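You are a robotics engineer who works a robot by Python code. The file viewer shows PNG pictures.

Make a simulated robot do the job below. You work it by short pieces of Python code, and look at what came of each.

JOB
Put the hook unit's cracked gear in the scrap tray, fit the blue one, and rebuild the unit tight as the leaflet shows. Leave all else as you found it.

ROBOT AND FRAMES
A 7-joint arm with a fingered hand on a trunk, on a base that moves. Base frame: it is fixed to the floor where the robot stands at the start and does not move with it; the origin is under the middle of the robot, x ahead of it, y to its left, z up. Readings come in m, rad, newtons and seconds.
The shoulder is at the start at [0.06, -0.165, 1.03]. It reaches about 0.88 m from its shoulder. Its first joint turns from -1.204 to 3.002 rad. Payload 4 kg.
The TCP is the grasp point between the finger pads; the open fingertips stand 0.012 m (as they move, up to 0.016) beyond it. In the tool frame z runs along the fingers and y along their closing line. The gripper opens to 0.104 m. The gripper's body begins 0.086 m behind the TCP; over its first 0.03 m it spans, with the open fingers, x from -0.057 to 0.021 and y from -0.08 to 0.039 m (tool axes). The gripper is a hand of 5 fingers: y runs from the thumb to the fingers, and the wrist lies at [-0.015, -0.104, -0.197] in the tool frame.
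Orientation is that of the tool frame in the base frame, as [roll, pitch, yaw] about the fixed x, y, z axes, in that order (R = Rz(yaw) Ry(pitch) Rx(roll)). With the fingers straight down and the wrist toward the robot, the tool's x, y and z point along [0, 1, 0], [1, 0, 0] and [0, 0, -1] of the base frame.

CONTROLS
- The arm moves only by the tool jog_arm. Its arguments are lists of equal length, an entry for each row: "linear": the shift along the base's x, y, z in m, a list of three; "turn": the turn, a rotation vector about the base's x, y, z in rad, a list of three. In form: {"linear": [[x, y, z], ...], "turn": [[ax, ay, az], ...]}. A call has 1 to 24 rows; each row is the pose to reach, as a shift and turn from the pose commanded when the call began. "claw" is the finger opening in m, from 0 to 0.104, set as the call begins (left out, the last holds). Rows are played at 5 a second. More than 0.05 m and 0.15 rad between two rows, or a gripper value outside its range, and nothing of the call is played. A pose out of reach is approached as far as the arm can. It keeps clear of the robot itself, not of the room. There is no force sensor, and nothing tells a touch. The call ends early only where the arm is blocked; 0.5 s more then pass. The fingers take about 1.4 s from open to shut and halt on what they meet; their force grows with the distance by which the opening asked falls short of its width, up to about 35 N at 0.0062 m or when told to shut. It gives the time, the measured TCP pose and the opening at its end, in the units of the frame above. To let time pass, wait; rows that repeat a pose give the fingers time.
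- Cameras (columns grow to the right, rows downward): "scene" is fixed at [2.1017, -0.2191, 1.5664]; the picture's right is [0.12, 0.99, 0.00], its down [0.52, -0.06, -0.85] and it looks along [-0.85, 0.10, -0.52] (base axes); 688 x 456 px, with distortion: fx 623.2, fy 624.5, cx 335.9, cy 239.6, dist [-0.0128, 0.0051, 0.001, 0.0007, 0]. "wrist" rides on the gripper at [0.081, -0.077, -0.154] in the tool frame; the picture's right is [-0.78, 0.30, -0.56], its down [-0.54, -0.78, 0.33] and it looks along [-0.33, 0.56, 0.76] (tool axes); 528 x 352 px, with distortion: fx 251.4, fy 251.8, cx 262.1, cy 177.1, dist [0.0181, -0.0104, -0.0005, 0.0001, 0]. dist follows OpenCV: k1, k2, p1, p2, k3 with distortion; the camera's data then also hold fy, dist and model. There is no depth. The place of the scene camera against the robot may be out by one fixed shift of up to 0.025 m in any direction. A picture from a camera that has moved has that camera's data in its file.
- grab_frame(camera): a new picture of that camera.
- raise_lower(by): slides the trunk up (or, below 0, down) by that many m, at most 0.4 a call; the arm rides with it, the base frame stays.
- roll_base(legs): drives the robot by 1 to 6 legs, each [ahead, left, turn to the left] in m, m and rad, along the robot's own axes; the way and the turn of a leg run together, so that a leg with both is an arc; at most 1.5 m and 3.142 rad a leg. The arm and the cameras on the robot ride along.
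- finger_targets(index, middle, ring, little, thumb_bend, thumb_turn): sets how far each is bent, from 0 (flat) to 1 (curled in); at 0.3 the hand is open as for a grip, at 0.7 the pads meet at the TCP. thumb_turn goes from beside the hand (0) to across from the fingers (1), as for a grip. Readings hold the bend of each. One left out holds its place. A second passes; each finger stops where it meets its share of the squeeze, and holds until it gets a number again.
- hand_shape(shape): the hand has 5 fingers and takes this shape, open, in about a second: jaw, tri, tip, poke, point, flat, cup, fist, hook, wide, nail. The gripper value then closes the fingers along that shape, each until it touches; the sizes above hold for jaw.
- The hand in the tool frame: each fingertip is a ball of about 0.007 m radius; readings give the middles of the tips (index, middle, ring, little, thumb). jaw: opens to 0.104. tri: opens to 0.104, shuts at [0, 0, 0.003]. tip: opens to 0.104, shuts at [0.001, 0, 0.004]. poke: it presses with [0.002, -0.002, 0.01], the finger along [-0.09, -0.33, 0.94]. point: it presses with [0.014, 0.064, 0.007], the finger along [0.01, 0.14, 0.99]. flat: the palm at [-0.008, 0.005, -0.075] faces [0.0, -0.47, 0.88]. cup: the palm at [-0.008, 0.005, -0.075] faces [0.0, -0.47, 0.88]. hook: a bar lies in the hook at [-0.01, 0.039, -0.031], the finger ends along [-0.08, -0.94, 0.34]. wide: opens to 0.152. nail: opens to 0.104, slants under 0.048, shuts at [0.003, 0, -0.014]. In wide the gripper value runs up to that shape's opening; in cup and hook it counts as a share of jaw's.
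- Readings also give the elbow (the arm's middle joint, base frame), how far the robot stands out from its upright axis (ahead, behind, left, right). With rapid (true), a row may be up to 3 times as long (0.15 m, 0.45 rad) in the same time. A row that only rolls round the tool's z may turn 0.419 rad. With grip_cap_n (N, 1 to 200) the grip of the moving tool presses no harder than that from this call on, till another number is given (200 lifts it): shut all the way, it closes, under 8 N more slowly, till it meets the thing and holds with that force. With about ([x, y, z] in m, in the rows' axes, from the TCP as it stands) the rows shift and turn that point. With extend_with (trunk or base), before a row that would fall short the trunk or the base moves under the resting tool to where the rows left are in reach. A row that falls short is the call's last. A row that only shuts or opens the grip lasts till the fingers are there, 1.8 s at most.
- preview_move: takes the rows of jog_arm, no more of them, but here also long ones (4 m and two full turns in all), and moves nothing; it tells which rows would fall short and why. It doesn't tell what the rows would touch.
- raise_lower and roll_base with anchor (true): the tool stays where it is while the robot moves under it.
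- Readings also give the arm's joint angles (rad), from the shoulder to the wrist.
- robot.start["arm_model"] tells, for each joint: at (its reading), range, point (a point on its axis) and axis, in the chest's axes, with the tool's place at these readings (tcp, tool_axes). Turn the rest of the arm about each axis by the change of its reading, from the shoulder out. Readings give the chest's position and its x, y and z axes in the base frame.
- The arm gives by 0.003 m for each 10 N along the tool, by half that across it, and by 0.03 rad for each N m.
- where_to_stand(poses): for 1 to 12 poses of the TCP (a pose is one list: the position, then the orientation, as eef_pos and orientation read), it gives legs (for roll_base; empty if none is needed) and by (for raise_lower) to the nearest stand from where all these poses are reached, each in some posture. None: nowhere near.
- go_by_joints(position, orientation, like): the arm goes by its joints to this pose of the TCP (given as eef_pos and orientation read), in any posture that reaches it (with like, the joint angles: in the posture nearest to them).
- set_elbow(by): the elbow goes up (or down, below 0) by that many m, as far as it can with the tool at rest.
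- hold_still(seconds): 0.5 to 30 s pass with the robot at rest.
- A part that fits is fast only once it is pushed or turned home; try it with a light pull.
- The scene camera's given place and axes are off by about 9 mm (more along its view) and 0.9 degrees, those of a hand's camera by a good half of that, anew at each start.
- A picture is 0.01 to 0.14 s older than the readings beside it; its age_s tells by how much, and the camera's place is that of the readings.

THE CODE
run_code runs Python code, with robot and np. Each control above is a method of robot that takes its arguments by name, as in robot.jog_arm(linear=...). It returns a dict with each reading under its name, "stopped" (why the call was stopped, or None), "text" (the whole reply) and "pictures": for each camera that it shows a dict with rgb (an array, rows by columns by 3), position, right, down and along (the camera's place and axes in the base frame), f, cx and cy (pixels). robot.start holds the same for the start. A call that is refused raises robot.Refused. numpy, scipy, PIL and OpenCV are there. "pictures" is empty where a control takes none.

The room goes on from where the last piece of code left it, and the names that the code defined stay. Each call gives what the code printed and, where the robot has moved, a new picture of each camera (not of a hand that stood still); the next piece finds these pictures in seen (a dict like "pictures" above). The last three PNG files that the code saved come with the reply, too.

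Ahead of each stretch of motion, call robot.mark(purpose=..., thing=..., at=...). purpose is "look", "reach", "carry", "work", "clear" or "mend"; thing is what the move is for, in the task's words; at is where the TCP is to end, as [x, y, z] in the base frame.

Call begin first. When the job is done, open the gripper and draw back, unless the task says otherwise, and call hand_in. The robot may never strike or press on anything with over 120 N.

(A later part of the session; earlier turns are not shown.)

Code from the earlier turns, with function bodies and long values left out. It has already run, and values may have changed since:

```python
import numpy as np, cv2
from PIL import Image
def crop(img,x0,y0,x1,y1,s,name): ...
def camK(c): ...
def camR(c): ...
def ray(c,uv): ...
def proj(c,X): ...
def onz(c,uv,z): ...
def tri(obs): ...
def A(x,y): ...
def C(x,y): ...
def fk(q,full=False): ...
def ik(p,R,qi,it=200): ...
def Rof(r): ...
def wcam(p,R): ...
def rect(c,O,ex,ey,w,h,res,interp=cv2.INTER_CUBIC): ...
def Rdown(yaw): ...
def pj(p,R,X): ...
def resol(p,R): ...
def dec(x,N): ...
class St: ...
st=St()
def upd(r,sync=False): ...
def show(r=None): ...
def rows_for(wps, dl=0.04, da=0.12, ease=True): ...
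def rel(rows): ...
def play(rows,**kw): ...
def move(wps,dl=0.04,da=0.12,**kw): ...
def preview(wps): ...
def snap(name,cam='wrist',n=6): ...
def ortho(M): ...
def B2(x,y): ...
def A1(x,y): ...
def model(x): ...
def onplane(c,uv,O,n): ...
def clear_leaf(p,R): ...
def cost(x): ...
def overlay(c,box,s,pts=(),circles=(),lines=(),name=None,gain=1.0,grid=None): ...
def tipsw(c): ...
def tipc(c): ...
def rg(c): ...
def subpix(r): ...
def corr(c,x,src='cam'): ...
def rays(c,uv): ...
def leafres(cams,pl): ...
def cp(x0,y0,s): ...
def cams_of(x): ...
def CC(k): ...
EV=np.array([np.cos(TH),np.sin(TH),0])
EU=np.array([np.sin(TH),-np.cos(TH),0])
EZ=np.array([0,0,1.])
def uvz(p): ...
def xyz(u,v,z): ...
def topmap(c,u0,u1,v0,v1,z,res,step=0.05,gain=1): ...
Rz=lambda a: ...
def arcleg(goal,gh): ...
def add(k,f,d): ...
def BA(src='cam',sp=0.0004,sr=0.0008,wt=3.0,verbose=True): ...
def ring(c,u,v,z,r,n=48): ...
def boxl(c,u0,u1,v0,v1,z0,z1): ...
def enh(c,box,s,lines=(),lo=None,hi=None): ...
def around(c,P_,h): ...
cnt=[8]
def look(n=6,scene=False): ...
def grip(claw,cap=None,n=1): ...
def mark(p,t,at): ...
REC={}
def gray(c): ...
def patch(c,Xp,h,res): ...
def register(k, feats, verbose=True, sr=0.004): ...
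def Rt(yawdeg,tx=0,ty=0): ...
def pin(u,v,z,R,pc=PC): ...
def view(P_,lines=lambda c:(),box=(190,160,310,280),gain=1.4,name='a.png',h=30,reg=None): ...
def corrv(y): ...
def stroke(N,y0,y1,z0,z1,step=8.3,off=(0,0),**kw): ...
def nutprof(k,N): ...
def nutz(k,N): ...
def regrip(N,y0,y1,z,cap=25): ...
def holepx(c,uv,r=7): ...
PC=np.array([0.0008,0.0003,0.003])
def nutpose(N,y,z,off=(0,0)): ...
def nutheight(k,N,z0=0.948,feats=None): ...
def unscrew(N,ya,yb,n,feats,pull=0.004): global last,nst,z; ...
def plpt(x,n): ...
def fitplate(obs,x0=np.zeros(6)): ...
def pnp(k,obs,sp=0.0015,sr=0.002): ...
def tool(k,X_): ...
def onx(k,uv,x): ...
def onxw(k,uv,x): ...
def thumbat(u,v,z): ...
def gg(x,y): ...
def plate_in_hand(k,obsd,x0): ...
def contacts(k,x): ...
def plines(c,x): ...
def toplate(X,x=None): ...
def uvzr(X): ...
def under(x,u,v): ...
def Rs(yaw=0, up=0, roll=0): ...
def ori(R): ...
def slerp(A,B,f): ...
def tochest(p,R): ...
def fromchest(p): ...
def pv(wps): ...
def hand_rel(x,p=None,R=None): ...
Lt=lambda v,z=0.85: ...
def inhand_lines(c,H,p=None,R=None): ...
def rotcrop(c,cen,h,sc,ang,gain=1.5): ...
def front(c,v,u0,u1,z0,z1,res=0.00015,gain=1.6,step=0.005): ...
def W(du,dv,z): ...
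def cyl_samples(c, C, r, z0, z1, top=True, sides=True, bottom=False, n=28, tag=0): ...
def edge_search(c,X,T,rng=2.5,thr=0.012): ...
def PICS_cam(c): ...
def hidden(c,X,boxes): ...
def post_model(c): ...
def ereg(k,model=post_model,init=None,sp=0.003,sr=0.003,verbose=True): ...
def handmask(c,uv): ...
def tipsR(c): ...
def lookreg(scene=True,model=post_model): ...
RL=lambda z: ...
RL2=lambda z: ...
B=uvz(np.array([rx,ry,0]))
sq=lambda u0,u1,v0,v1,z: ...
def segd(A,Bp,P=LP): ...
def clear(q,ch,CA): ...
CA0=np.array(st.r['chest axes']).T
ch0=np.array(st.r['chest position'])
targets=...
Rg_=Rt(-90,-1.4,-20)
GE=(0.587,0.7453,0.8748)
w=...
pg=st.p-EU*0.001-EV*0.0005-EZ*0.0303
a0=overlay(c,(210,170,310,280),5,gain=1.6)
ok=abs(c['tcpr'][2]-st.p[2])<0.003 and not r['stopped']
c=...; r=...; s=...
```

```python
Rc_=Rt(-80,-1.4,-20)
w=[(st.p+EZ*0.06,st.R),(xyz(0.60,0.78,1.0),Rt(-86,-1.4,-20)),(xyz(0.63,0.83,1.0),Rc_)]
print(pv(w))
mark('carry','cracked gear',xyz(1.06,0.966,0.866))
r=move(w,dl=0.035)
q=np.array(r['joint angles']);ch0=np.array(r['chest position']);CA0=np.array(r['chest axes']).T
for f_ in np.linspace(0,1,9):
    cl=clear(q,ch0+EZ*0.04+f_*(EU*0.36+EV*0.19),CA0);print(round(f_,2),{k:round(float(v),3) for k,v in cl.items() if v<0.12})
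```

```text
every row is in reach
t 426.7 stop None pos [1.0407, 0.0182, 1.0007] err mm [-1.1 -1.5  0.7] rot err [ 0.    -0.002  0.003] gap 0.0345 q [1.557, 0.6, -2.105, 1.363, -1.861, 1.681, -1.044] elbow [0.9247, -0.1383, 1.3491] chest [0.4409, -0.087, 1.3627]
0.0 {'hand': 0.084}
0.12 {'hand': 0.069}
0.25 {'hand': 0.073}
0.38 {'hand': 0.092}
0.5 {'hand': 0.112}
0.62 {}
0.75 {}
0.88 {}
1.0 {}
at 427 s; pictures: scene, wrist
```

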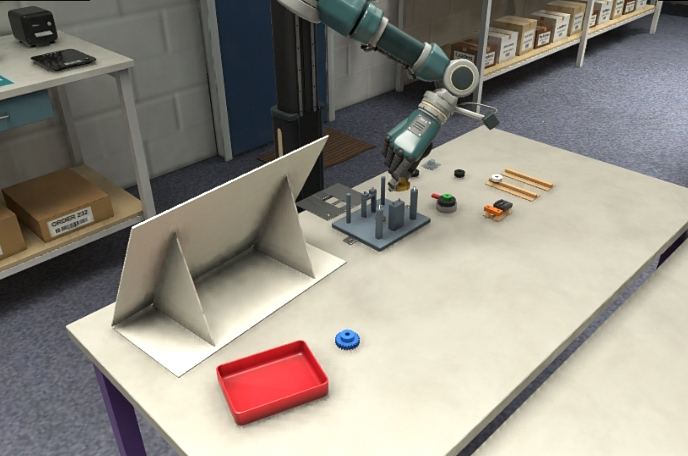

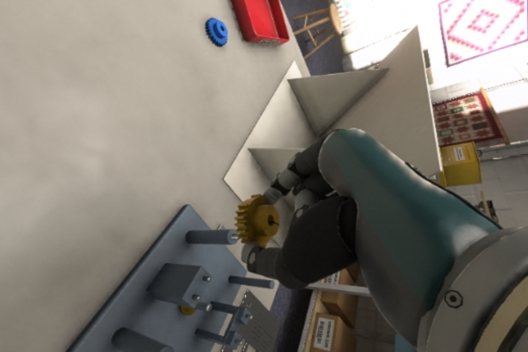

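```python
STAND_A=list(st.r['robot x, y, heading'])
r=robot.raise_lower(by=0.04);upd(r,True)
r=robot.roll_base(legs=[[0.19,-0.36,0]]);upd(r,True);show(r);rx,ry,rh=r['robot x, y, heading'];print(uvz(np.array([rx,ry,0])),rh,uvz(st.p),r['text'][:200])
c=look(scene=True);s=CC('S%d'%cnt[0])
Rtr=Rt(-88,-1.4,-20)
pd=xyz(1.062,0.966,0.8645)
w=[(xyz(1.05,0.975,0.95),Rtr),(pd+EZ*0.03,Rtr),(pd,Rtr)]
print(pv(w))
q=np.array(r['joint angles']);ch0=np.array(r['chest position']);CA0=np.array(r['chest axes']).T
for p,R_ in rows_for(w,0.03): 
    q,e1,e2=ik(*tochest(p,R_),q,8)
cl=clear(q,ch0,CA0);print(np.round(q,2),e1,{k:round(float(v),3) for k,v in cl.items()})
```

```text
t 430.8 stop None pos [1.405, -0.1455, 1.0401] err mm [0. 0. 0.] rot err [0. 0. 0.] gap 0.034 q [1.555, 0.604, -2.098, 1.367, -1.864, 1.684, -1.042] elbow [1.2878, -0.3054, 1.3899] chest [0.8063, -0.2503, 1.4027]
[0.6907 0.4739 0.    ] 0.665 [0.9847 1.0127 1.0401] time: 430.8
eef_pos: [1.405, -0.1455, 1.0401]
orientation: [3.116, 0.349, 0.84]
finger_gap: 0.034
shape: tip
bend: [0.57, 1.0, 1.0, 1.0, 0.57, 1.0]
fingertips: [[-0.0007, 0.023, 0.0041], [-0.0088, -0.
W112 cmd [0.9847 1.0127 1.0401] eef-cmd [0. 0. 0.] cam-cmd [-0.  -0.8  0.6] rot [-1. -0. -1.] gap 0.034 tips [-0.0007, 0.023, 0.0041] [-0.0016, -0.0261, 0.0029]
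every row is in reach
[ 1.19  0.56 -2.14  0.98 -1.9   1.37 -1.03] 5.254273179834113e-08 {'upper': 0.11, 'elbow': 0.069, 'fore': 0.084, 'hand': 0.191, 'cam': 0.307}
at 431 s; pictures: scene, wrist
```

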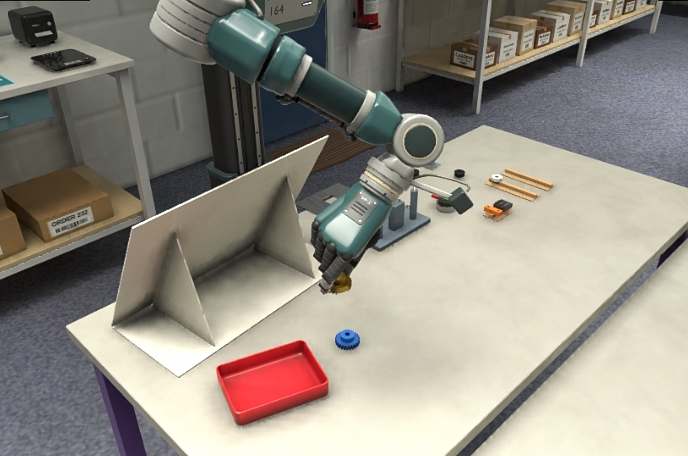

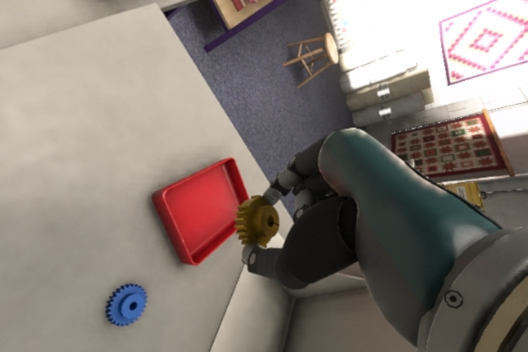

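```python
c112=c
Image.fromarray(np.hstack([topmap(c,0.86,1.18,0.86,1.06,z,0.0005,0.02) for z in (0.85,0.882)])).save('b.png')
mark('carry','cracked gear',pd)
r=move(w[:2],dl=0.035)
cl=clear(np.array(r['joint angles']),np.array(r['chest position']),np.array(r['chest axes']).T);print({k:round(float(v),3) for k,v in cl.items()})
c=look(scene=True);s=CC('S%d'%cnt[0])
overlay(c,(100,80,380,352),4,name='a.png',gain=1.3)
```

```text
t 432.8 stop None pos [1.4172, -0.2346, 0.8935] err mm [ 1.   0.5 -1. ] rot err [-0.005  0.002  0.007] gap 0.034 q [1.262, 0.625, -2.138, 1.108, -1.92, 1.428, -1.005] elbow [1.2744, -0.3215, 1.3057] chest [0.8075, -0.2502, 1.4039]
{'upper': 0.133, 'elbow': 0.086, 'fore': 0.099, 'hand': 0.178, 'cam': 0.295}
W113 cmd [1.062  0.966  0.8945] eef-cmd [ 0.2  1.1 -1. ] cam-cmd [ 1.4 -1.  -2. ] rot [-3. -1.  6.] gap 0.034 tips [-0.0007, 0.023, 0.0041] [-0.0016, -0.0261, 0.0029]
at 433 s; pictures: scene, wrist, b.png, a.png
```

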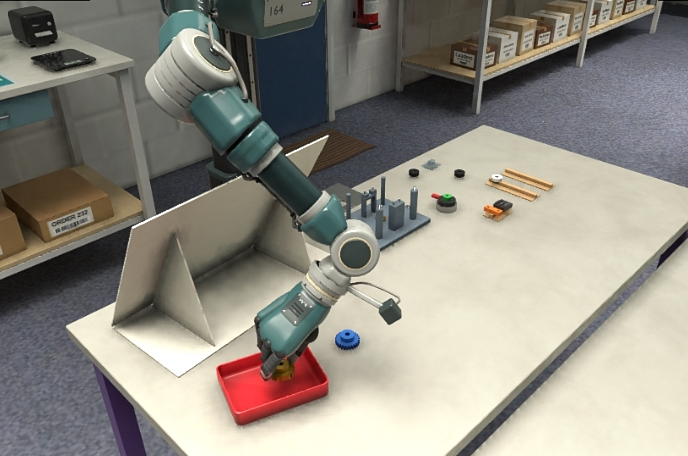

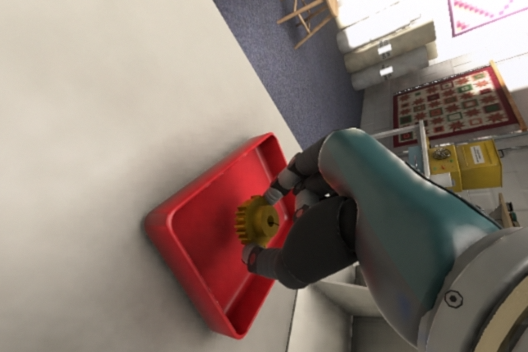

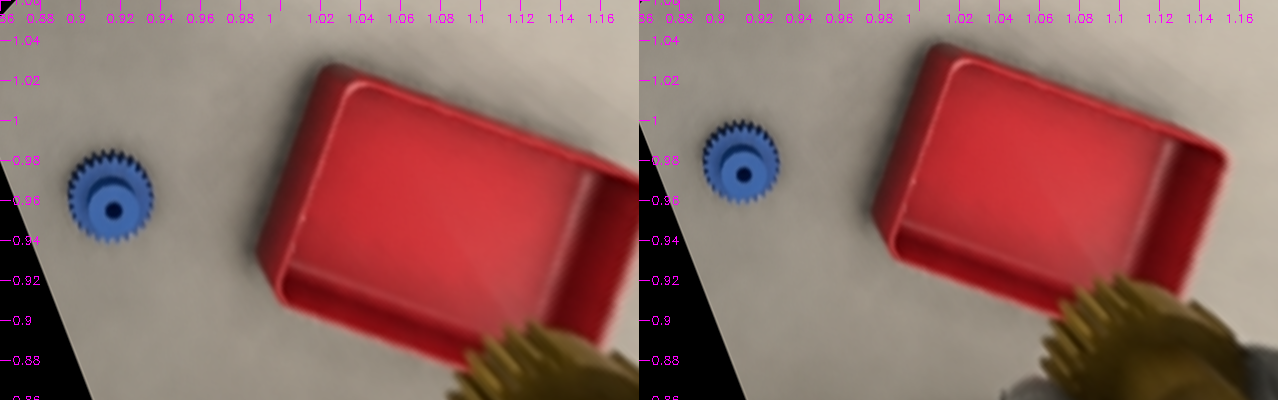

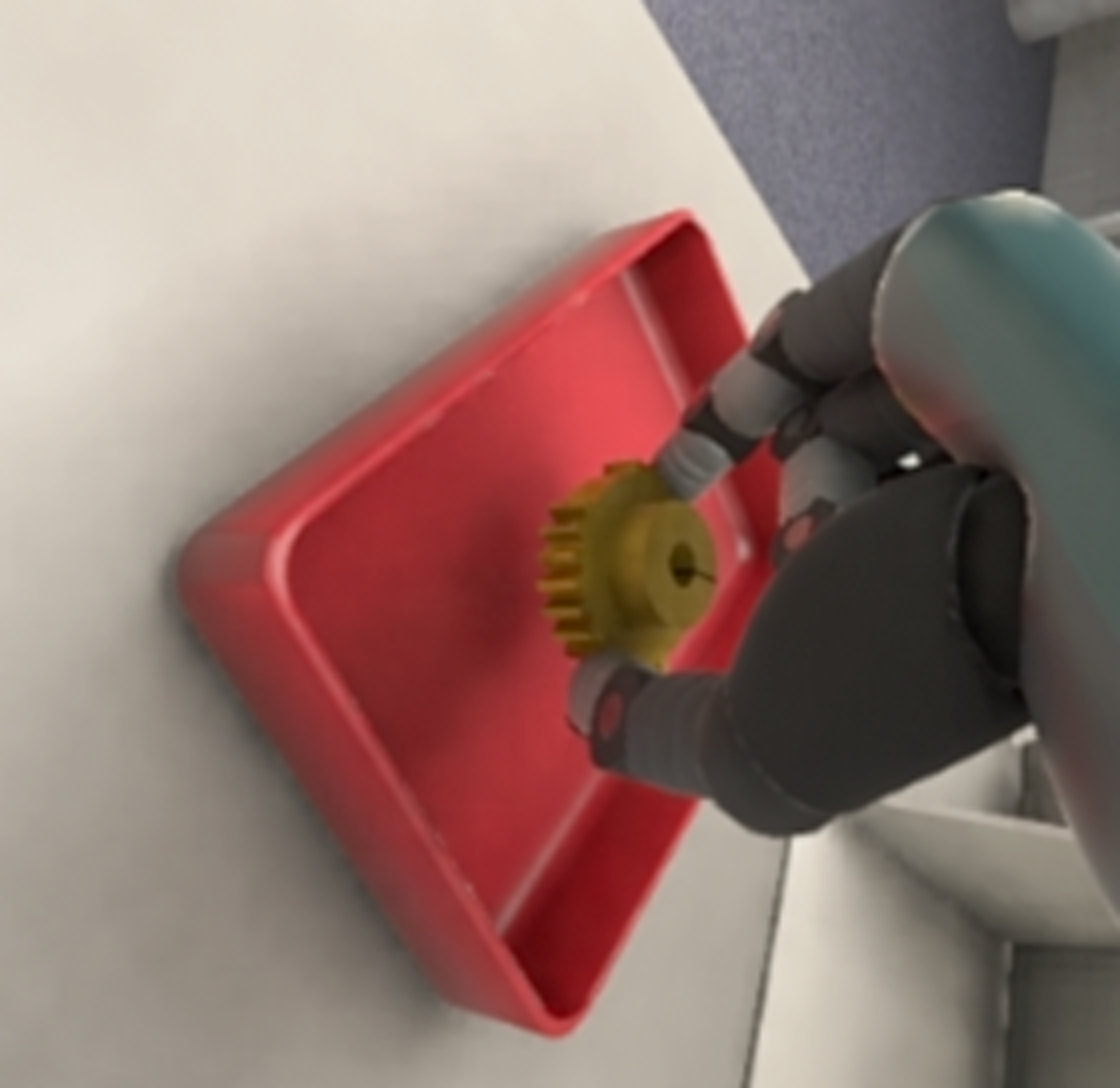

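```python
pd=xyz(1.066,0.965,0.8685)
mark('carry','cracked gear',pd)
r=move([(pd,Rtr)],dl=0.012)
mark('clear','cracked gear',pd+EZ*0.05)
r=grip(0.054,None,1)
c=look(scene=True);a=overlay(c,(200,160,320,280),6,gain=1.4)
Rbg=Rt(-85,-1.4,-20)
BG=np.array([0.9145,0.9645,0.8595])
pg=pin(*BG,Rbg)
w=[(st.p+EZ*0.045,st.R),(xyz(1.02,0.966,0.935),Rtr),(xyz(0.94,0.966,0.925),Rbg),(pg+EZ*0.025,Rbg)]
print(pv(w+[(pg,Rbg)]))
mark('reach','blue gear',pg)
r=move(w,dl=0.035)
cl=clear(np.array(r['joint angles']),np.array(r['chest position']),np.array(r['chest axes']).T);print({k:round(float(v),3) for k,v in cl.items()})
c=look(scene=True);s=CC('S%d'%cnt[0])
Image.fromarray(np.hstack([a,overlay(c,(190,160,310,280),6,gain=1.4,grid=10)])).save('a.png')
overlay(s,(300,280,390,370),10,name='b.png',gain=1.3,grid=10)
```

```text
t 434.1 stop None pos [1.4202, -0.2386, 0.8677] err mm [ 2.3  0.2 -0.8] rot err [-0.003  0.004 -0.002] gap 0.034 q [1.199, 0.583, -2.131, 1.002, -1.913, 1.381, -1.03] elbow [1.2652, -0.3114, 1.2874] chest [0.8074, -0.2501, 1.404]
gap 0.0535 bend [0.49, 0.93, 0.95, 0.96, 0.5, 1.0] None
W114 cmd [1.066  0.965  0.8685] eef-cmd [ 1.5  1.8 -0.5] cam-cmd [ 2.   0.3 -1.1] rot [-4.  0. -1.] gap 0.0535 tips [0.0003, 0.0342, 0.0037] [-0.0011, -0.0352, 0.0029]
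every row is in reach
t 437.9 stop None pos [1.326, -0.1209, 0.8903] err mm [ 0.9 -0.3  2.8] rot err [-0.    -0.    -0.002] gap 0.0535 q [1.232, 0.393, -2.084, 1.154, -1.892, 1.571, -0.815] elbow [1.2586, -0.2472, 1.287] chest [0.8058, -0.2499, 1.4034]
{'upper': 0.122, 'elbow': 0.093, 'fore': 0.109, 'hand': 0.187, 'cam': 0.303}
W115 cmd [0.9157 0.9654 0.8875] eef-cmd [0.8 0.6 2.8] cam-cmd [ 1.1 -2.1  1.7] rot [-0.  0. -4.] gap 0.0535 tips [0.0003, 0.0342, 0.0037] [-0.0011, -0.0352, 0.0029]
at 438 s; pictures: scene, wrist, a.png, b.png
```

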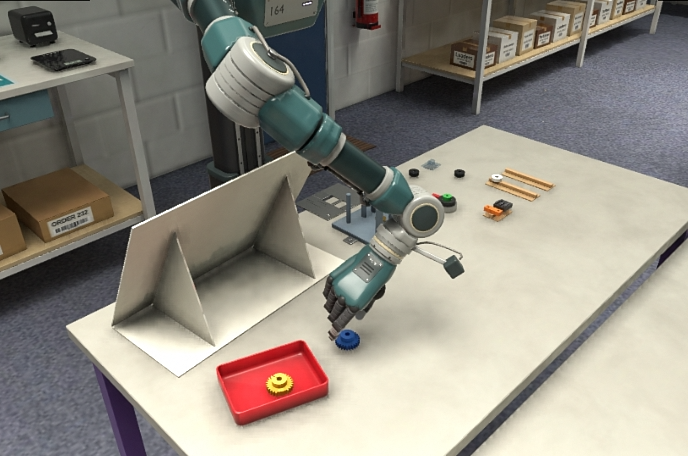

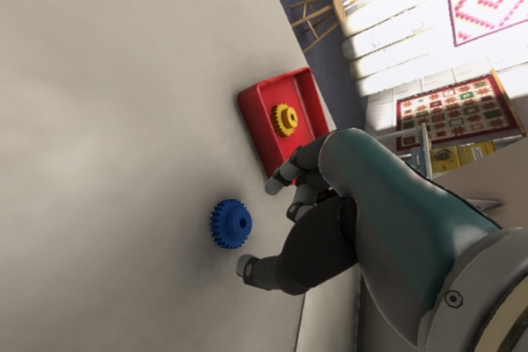

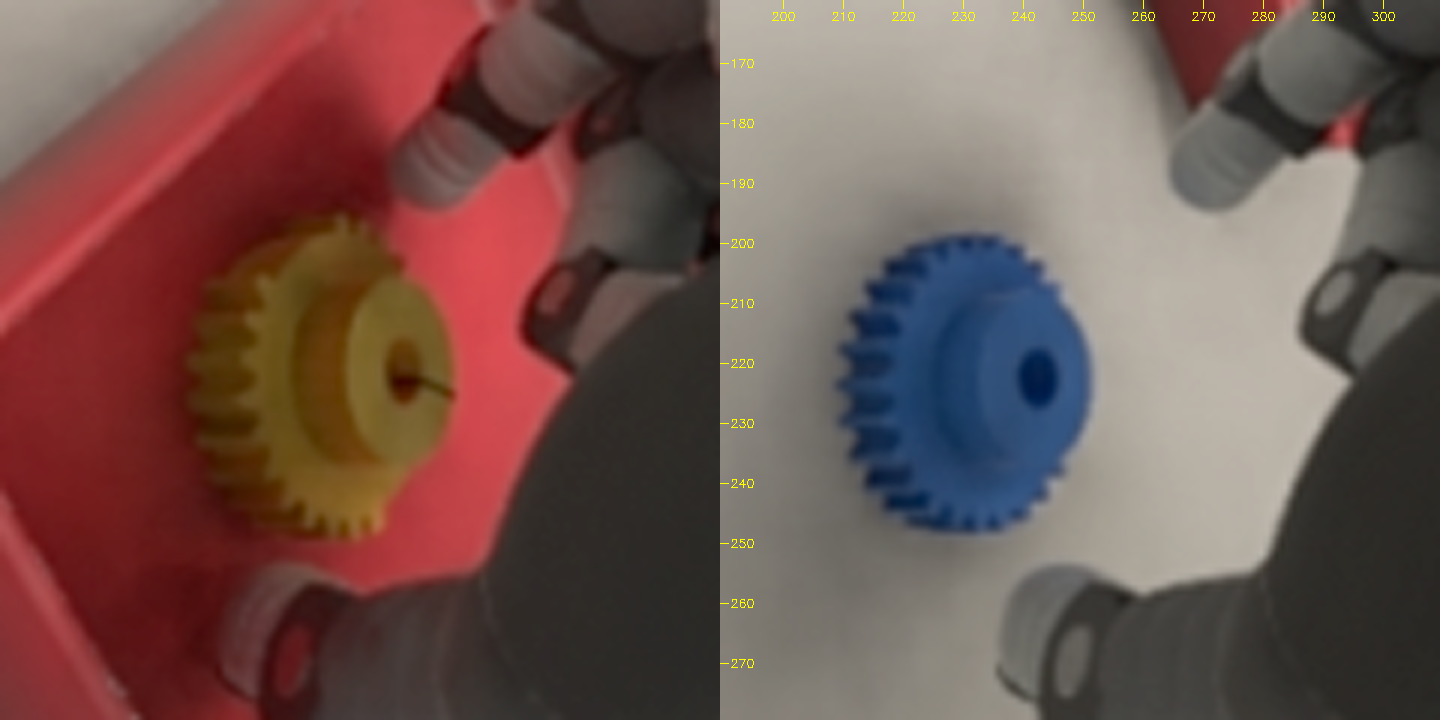

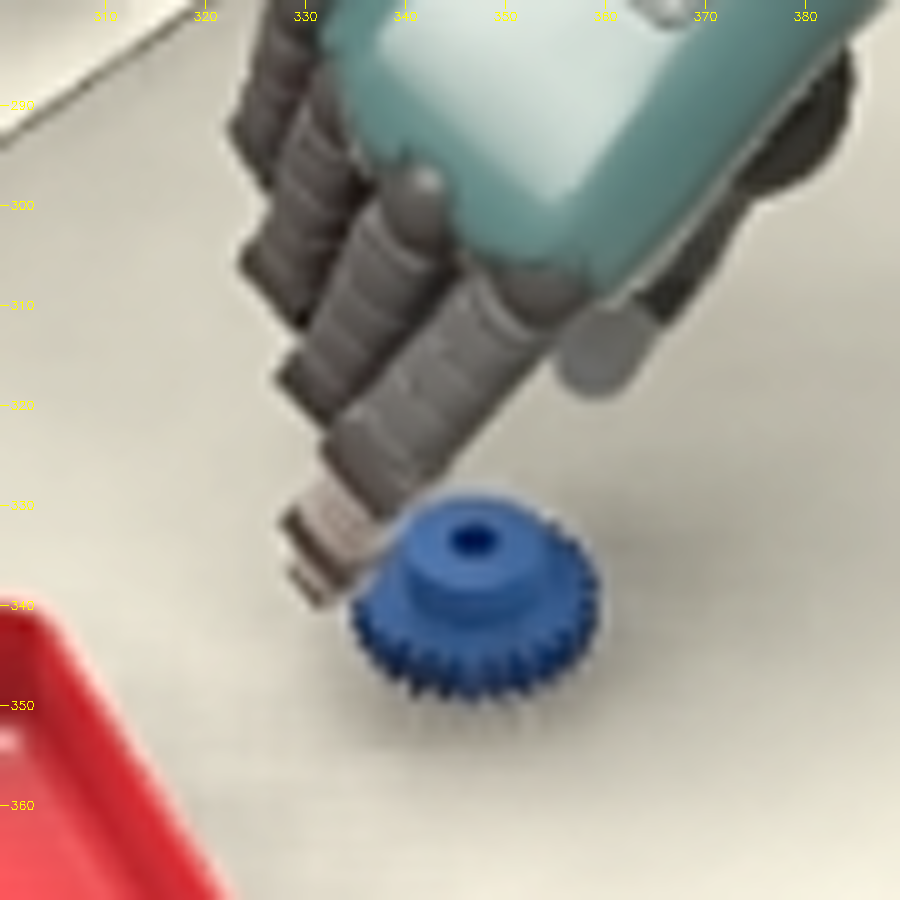

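```python
X,res=tri([(c,(242.4,222.6)),(s,(346.7,333.4))]);print(uvz(X),res)
t_,R_=PICS_cam(c);T=t_+np.array(c['tips'])@R_.T;print(uvz(T[0]),uvz(T[4]))
for z in(0.866,0.867,0.868): print(z,uvz(onz(c,(242.4,222.6),z)))
u_,v_,_=uvz(onz(c,(242.4,222.6),0.867))
overlay(c,(200,190,270,260),12,lines=[ring(c,u_,v_,0.867,0.0125),ring(c,u_,v_,0.859,0.0125),ring(c,u_,v_,0.859,0.021),ring(c,u_,v_,0.85,0.021),ring(c,u_,v_,0.867,0.004)],name='a.png',gain=1.8)
```

```text
[0.9134 0.9651 0.868 ] [array([-1.3, -0.7]), array([-0.4, -0.6])]
[0.951  0.9654 0.8863] [0.882 0.958 0.886]
0.866 [0.9152 0.9617 0.866 ]
0.867 [0.9145 0.9626 0.867 ]
0.868 [0.9138 0.9635 0.868 ]
at 438 s; pictures: a.png
```

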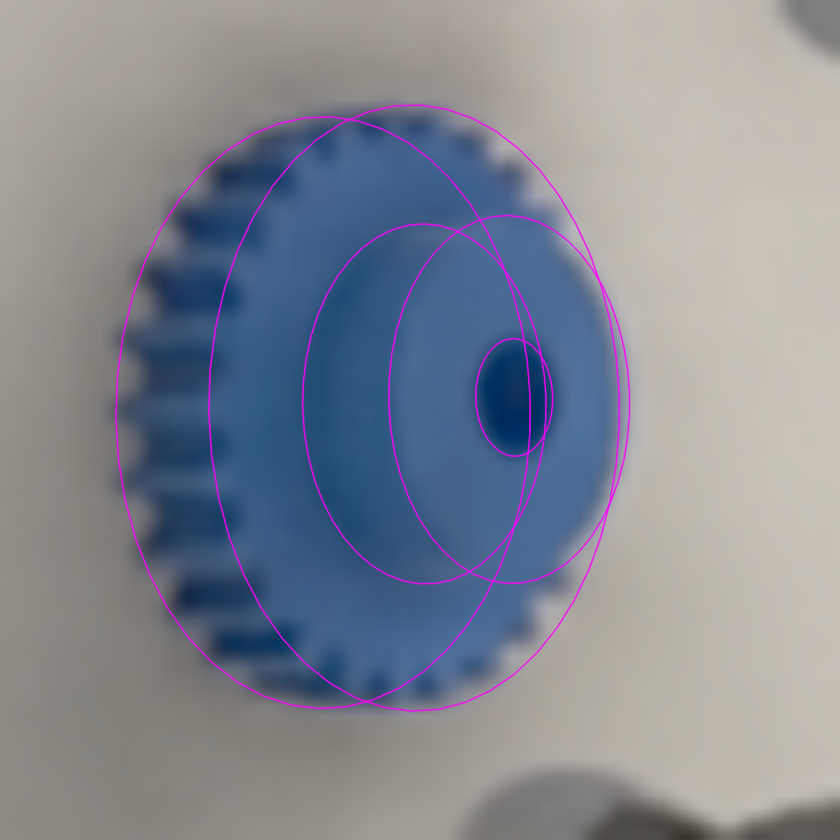

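```python
Rbg=Rt(-85,-1.6,-12)
pc_=st.p+st.R@PC+EU*(-0.002)+EV*0.0009-EZ*0.0172
pg=pc_-Rbg@PC
mark('reach','blue gear',pg)
r=move([(pg+EZ*0.006,Rbg),(pg,Rbg)],dl=0.008,claw=0.038)
c=look(scene=True);s=CC('S%d'%cnt[0])
t_,R_=PICS_cam(c);T=t_+np.array(c['tips'])@R_.T;print(uvz(T[0]),uvz(T[4]))
overlay(c,(215,180,295,270),10,name='a.png',gain=1.6,grid=10)
overlay(s,(320,310,375,360),16,name='b.png',gain=1.3,grid=10)
```

```text
t 439.2 stop None pos [1.3263, -0.12, 0.8697] err mm [ 2.1 -1.2 -0.6] rot err [0.001 0.003 0.002] gap 0.0351 q [1.223, 0.414, -2.129, 1.23, -1.979, 1.473, -0.653] elbow [1.2584, -0.2561, 1.2857] chest [0.8059, -0.2501, 1.4038]
W116 cmd [0.9137 0.9658 0.8703] eef-cmd [ 2.3  0.9 -0.6] cam-cmd [ 2.4 -1.5  0.7] rot [-1.  1.  2.] gap 0.0351 tips [-0.0004, 0.0248, 0.0049] [-0.0006, -0.0262, 0.0028]
[0.941  0.9653 0.867 ] [0.8902 0.9607 0.8677]
at 439 s; pictures: scene, wrist, a.png, b.png
```

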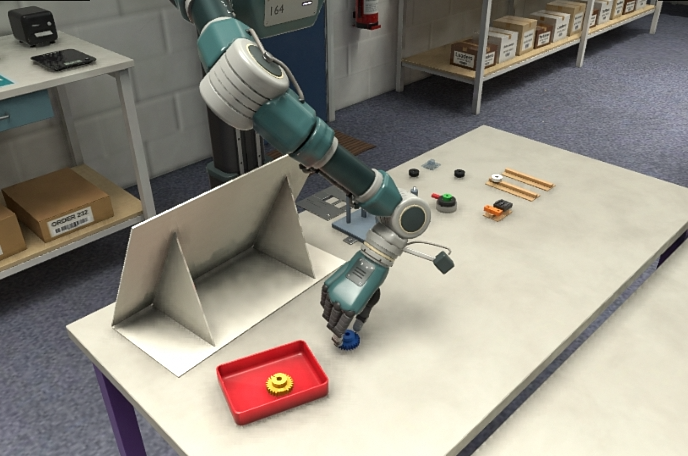

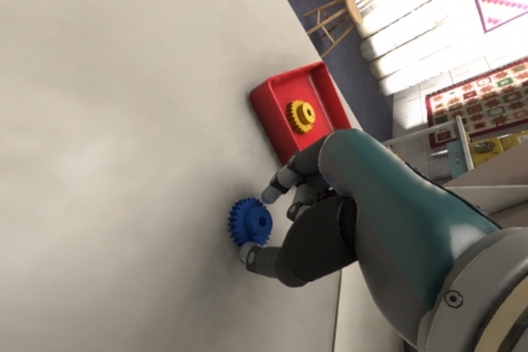

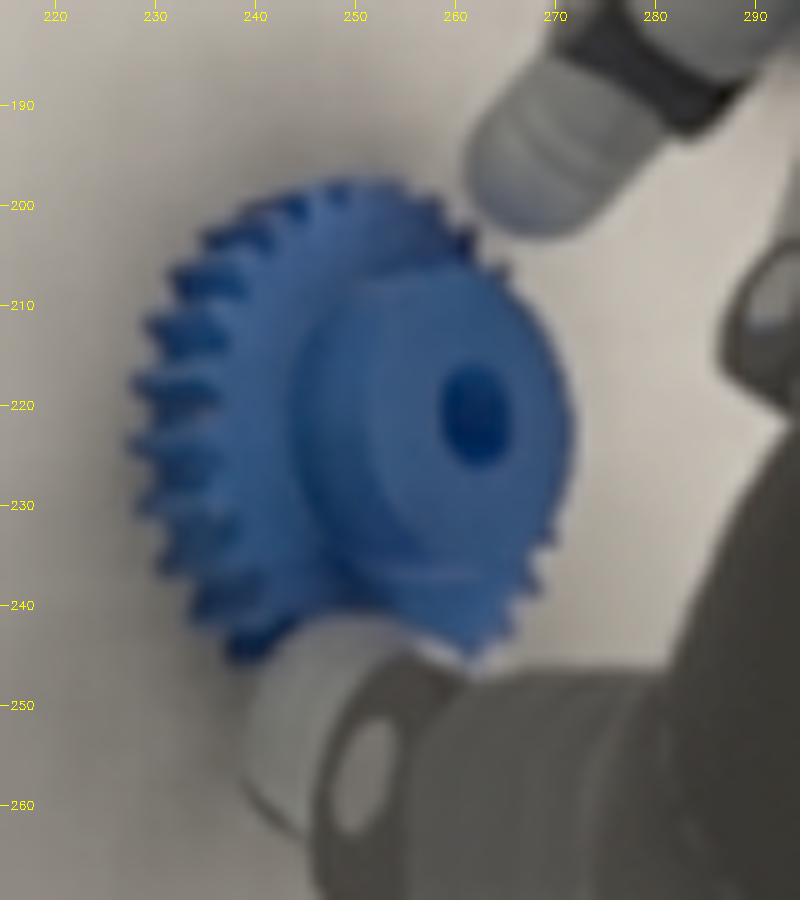

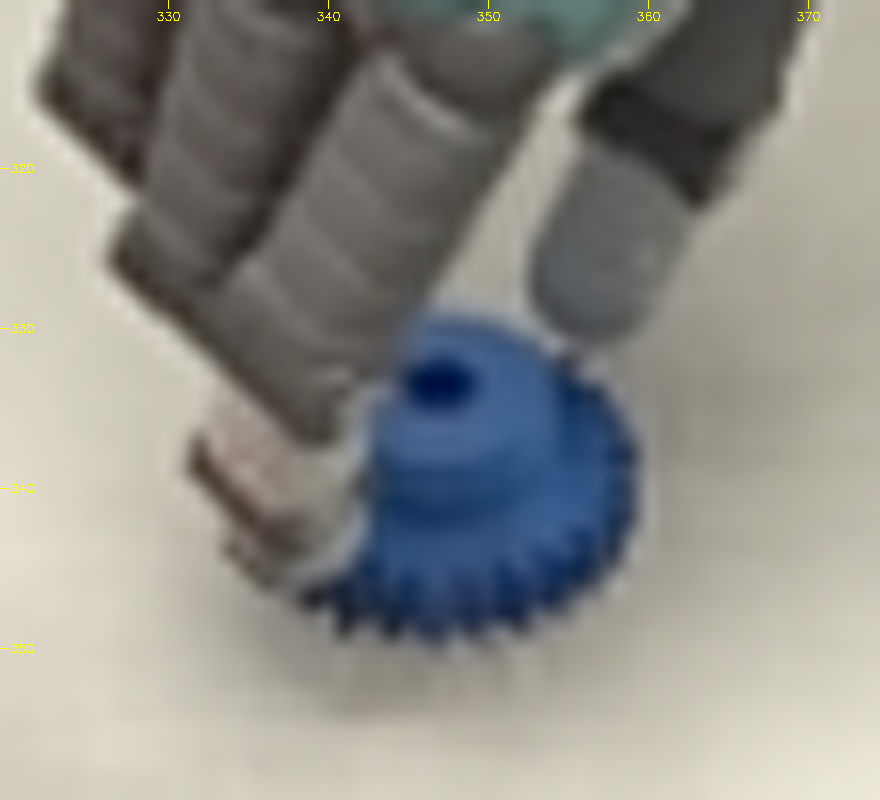

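```python
P={}
for n,a,b in [('hole',(262,221),(346.9,333.4)),('thumb',(249.7,251.7),(356.7,326.8)),('index',(268.7,195.7),(338.3,341.6))]:
    X,res=tri([(c,a),(s,b)]);P[n]=X;print(n,uvz(X),res)
print(np.round(uvz((P['thumb']+P['index'])/2-P['hole'])*1e3,1),np.round(uvz(P['index']-P['thumb'])*1e3,1))
print(proj(c,T[[0,4]]))
```

```text
hole [0.9138 0.9657 0.8689] [array([-1.7, -0.7]), array([-0.5, -0.7])]
thumb [0.8882 0.964  0.8669] [array([-2. , -0.8]), array([-0.5, -0.7])]
index [0.9376 0.9689 0.8679] [array([-1.9, -0.7]), array([-0.6, -0.8])]
[-0.9  0.7 -1.5] [49.4  4.9  1. ]
[[269.8787 194.828 ]
 [252.3193 250.8522]]
at 439 s; pictures: none, as the robot has not moved
```

```python
mark('reach','blue gear',st.p)
r=grip(0.0,8,1)
c=look(scene=True);s=CC('S%d'%cnt[0])
overlay(c,(215,180,295,270),10,name='a.png',gain=1.6,grid=10)
overlay(s,(320,310,375,360),16,name='b.png',gain=1.3,grid=10)
```

```text
gap 0.0189 bend [0.62, 0.96, 0.98, 0.99, 0.64, 1.0] None
W117 cmd [0.9137 0.9658 0.8703] eef-cmd [1.7 0.5 0.5] cam-cmd [ 1.7 -1.1  0.2] rot [-2. -0.  1.] gap 0.0189 tips [0.0008, 0.0177, 0.0037] [0.0003, -0.0162, 0.0025]
at 441 s; pictures: scene, wrist, a.png, b.png
```

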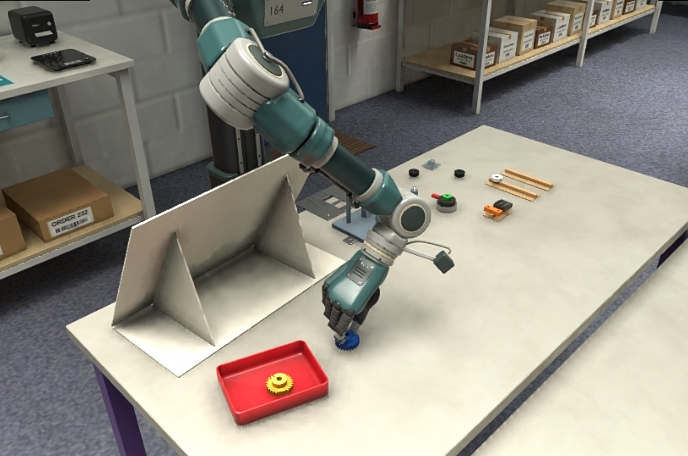

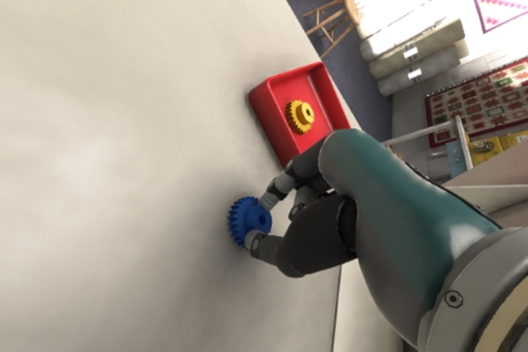

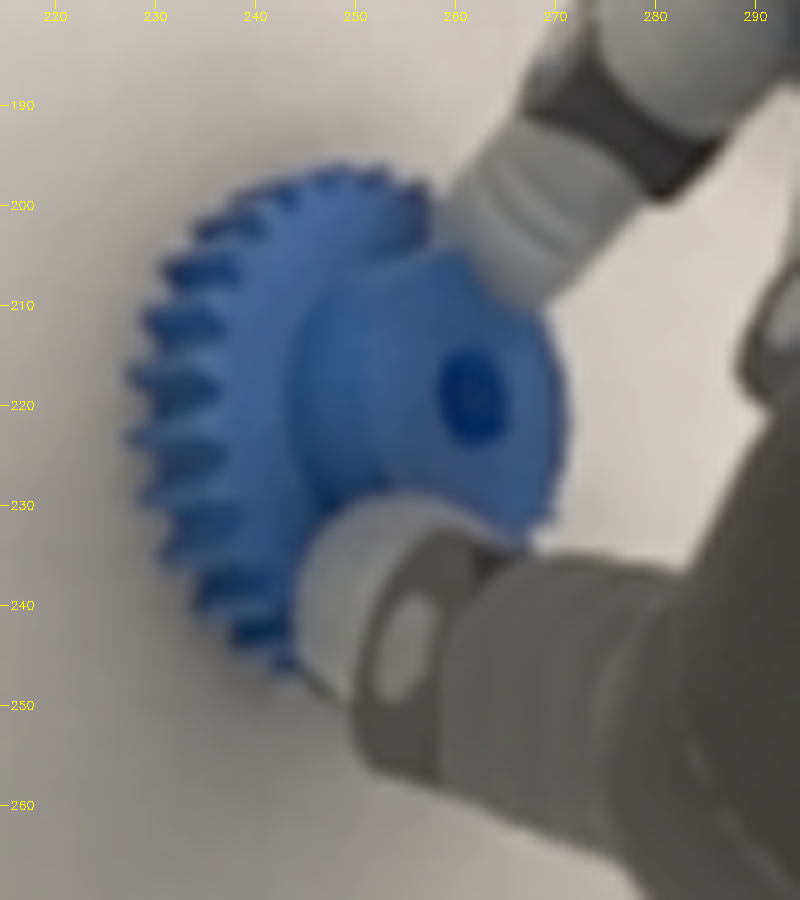

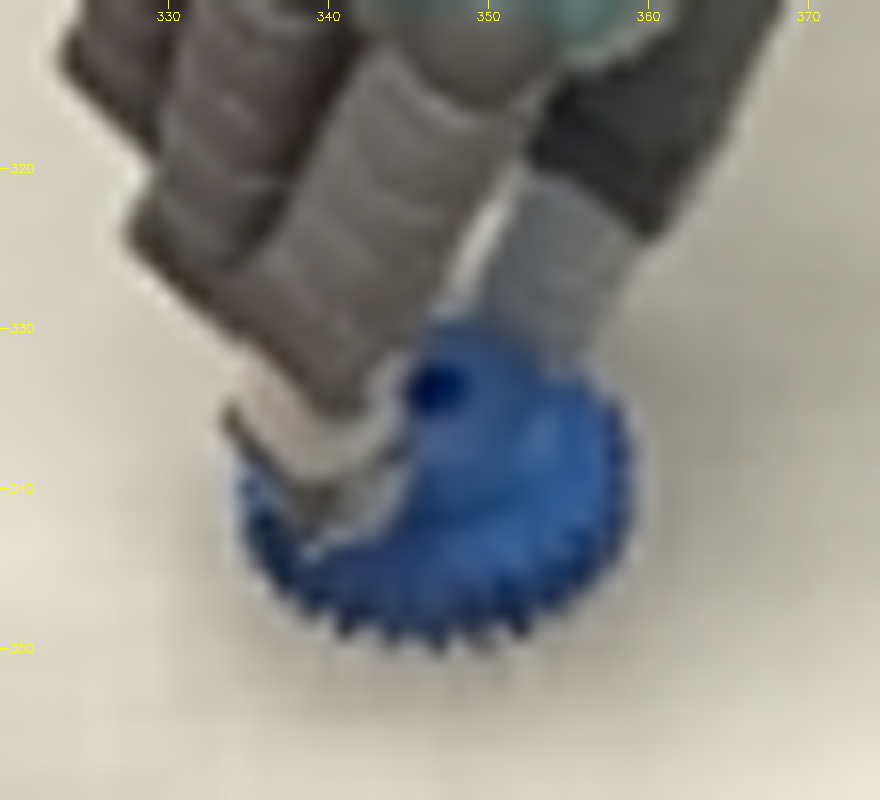

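```python
mark('carry','blue gear',xyz(0.588,0.746,0.889))
r=move([(st.p+EZ*0.012,st.R)],dl=0.006,claw=0.0,grip_cap_n=11)
c=look(scene=True);s=CC('S%d'%cnt[0])
Image.fromarray(np.hstack([overlay(CC(k),(215,180,295,270),9,gain=1.6,grid=10) for k in('W117','W%d'%cnt[0])])).save('a.png')
overlay(s,(320,305,375,355),16,name='b.png',gain=1.3,grid=10)
```

```text
t 441.8 stop None pos [1.3259, -0.1188, 0.8829] err mm [ 1.7 -0.   0.6] rot err [0.001 0.003 0.003] gap 0.0175 q [1.25, 0.431, -2.124, 1.272, -1.974, 1.494, -0.646] elbow [1.2586, -0.2596, 1.2946] chest [0.8058, -0.2501, 1.4038]
W118 cmd [0.9137 0.9658 0.8823] eef-cmd [1.1 1.3 0.6] cam-cmd [ 0.5 -1.4  0.4] rot [-3.  2.  1.] gap 0.0175 tips [0.0, 0.0156, 0.0045] [0.0003, -0.0162, 0.0025]
at 442 s; pictures: scene, wrist, a.png, b.png
```

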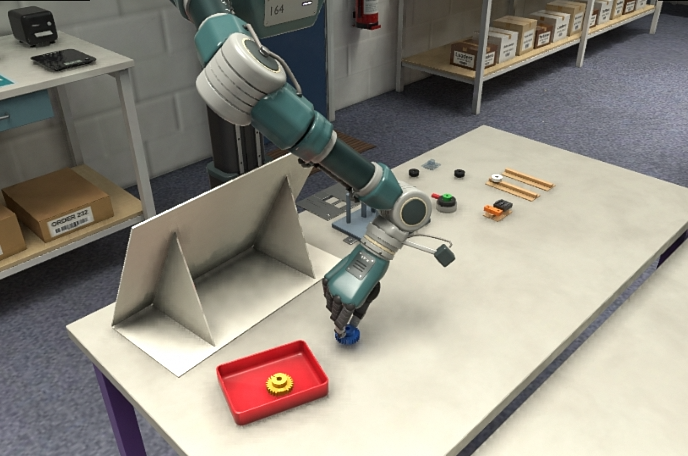

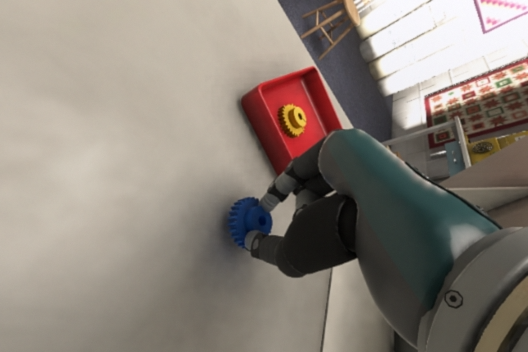

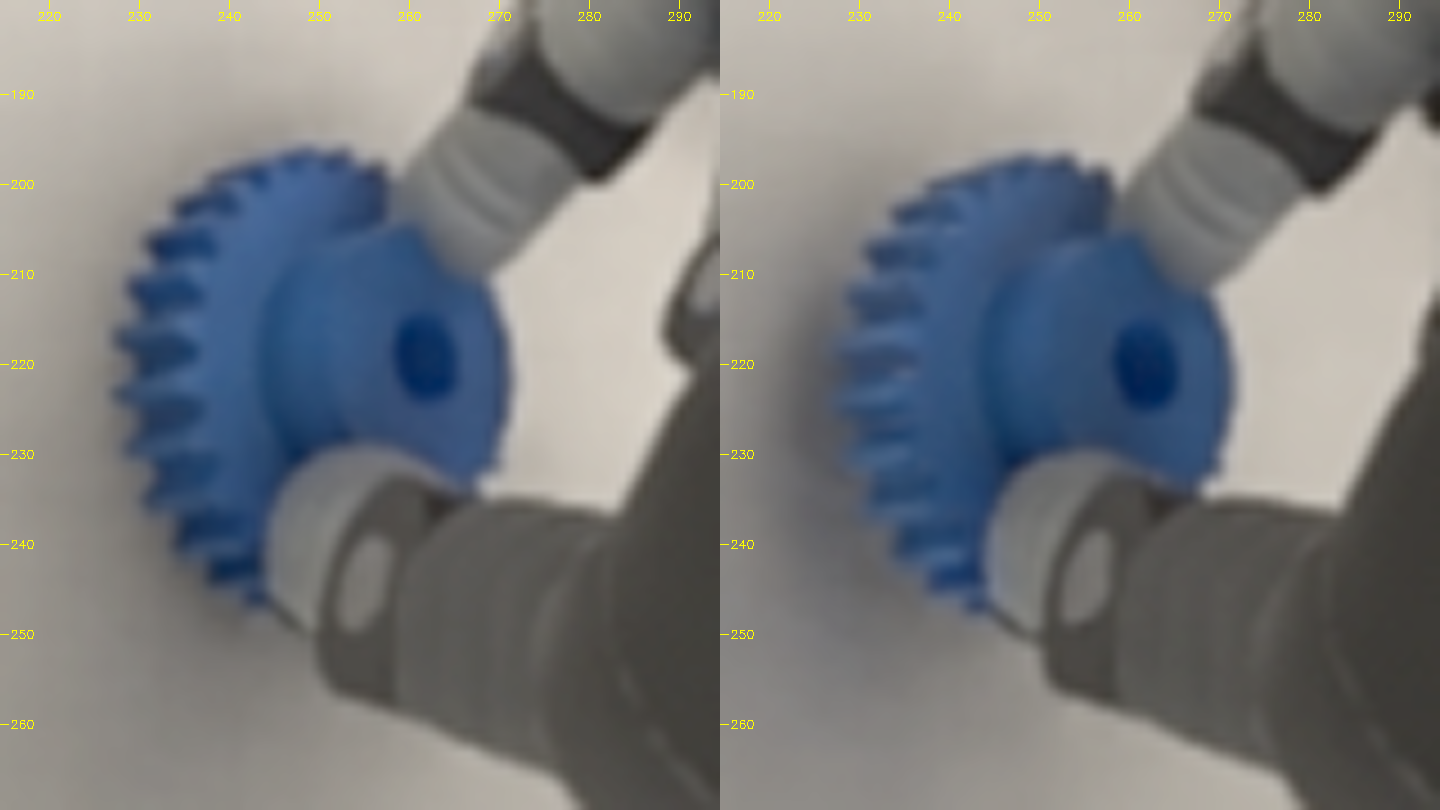

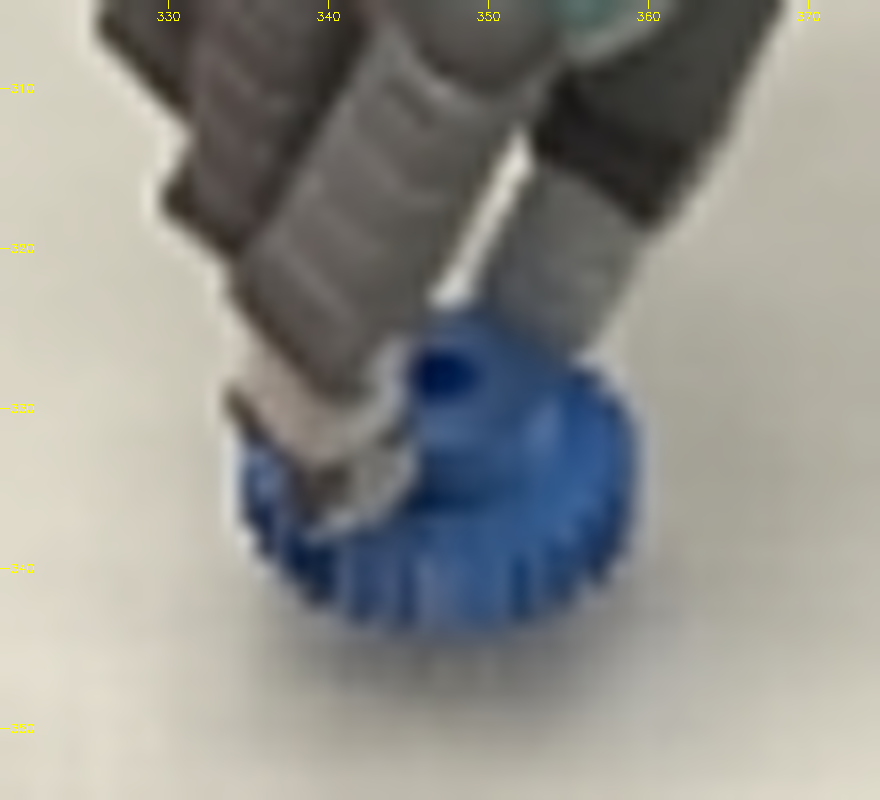

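```python
w=[(st.p+EZ*0.04,st.R),(xyz(0.975,1.005,1.03),st.R)]
print(pv(w))
r=move(w,dl=0.035)
q=np.array(r['joint angles']);ch0=np.array(r['chest position']);CA0=np.array(r['chest axes']).T
rx,ry,rh=r['robot x, y, heading'];D=np.array([STAND_A[0]-rx,STAND_A[1]-ry,0])
mn=min(min(clear(q,ch0+f_*D,CA0).values()) for f_ in np.linspace(0,1,13));print('min clearance',mn,uvz(st.p+D))
c=look(scene=False);a=overlay(c,(215,180,295,270),9,gain=1.6,grid=10)
if mn>0.045:
    r=robot.roll_base(legs=[arcleg(np.array([STAND_A[0],STAND_A[1],0]),STAND_A[2])]);upd(r,True);print(r['robot x, y, heading'],STAND_A,r['stopped'])
    r=robot.raise_lower(by=-0.035);upd(r,True);show(r);print(uvz(st.p))
    c=lookreg()
    Image.fromarray(np.hstack([a,overlay(c,(215,180,295,270),9,gain=1.6,grid=10)])).save('a.png')
```

```text
every row is in reach
t 443.4 stop None pos [1.396, -0.1441, 1.0314] err mm [ 3.1 -1.5  1.4] rot err [0.003 0.005 0.002] gap 0.0176 q [1.543, 0.648, -2.08, 1.47, -1.904, 1.649, -0.831] elbow [1.289, -0.3178, 1.3861] chest [0.8073, -0.2506, 1.4032]
min clearance 0.05501947281714612 [0.6244 0.8178 1.03  ]
W119 cmd [0.975 1.005 1.03 ] eef-cmd [3.  1.5 1.4] cam-cmd [ 1.  -0.5  0.8] rot [-2.  4.  1.] gap 0.0176 tips [0.0, 0.0156, 0.0045] [0.0003, -0.0162, 0.0025]
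[0.4336, -0.0819, 0.676] [0.4361, -0.0893, 0.671] None
t 447.5 stop None pos [1.0244, 0.0305, 0.9959] err mm [0. 0. 0.] rot err [0. 0. 0.] gap 0.0176 q [1.548, 0.649, -2.084, 1.475, -1.902, 1.653, -0.829] elbow [0.9231, -0.1466, 1.35] chest [0.4382, -0.0836, 1.3664]
[0.6108 0.823  0.9959]
W120 cmd [0.6108 0.823  0.9959] eef-cmd [0. 0. 0.] cam-cmd [-1.3 -1.  -0.2] rot [ 1. -2. -2.] gap 0.0176 tips [0.0, 0.0156, 0.0045] [0.0003, -0.0162, 0.0025]
W120 n 139 med 0.27 tcp [0.611  0.8206 0.9954] -cmd [ 0.3 -2.3 -0.5] rot [18.  8. -5.]
at 447 s; pictures: scene, wrist, a.png
```

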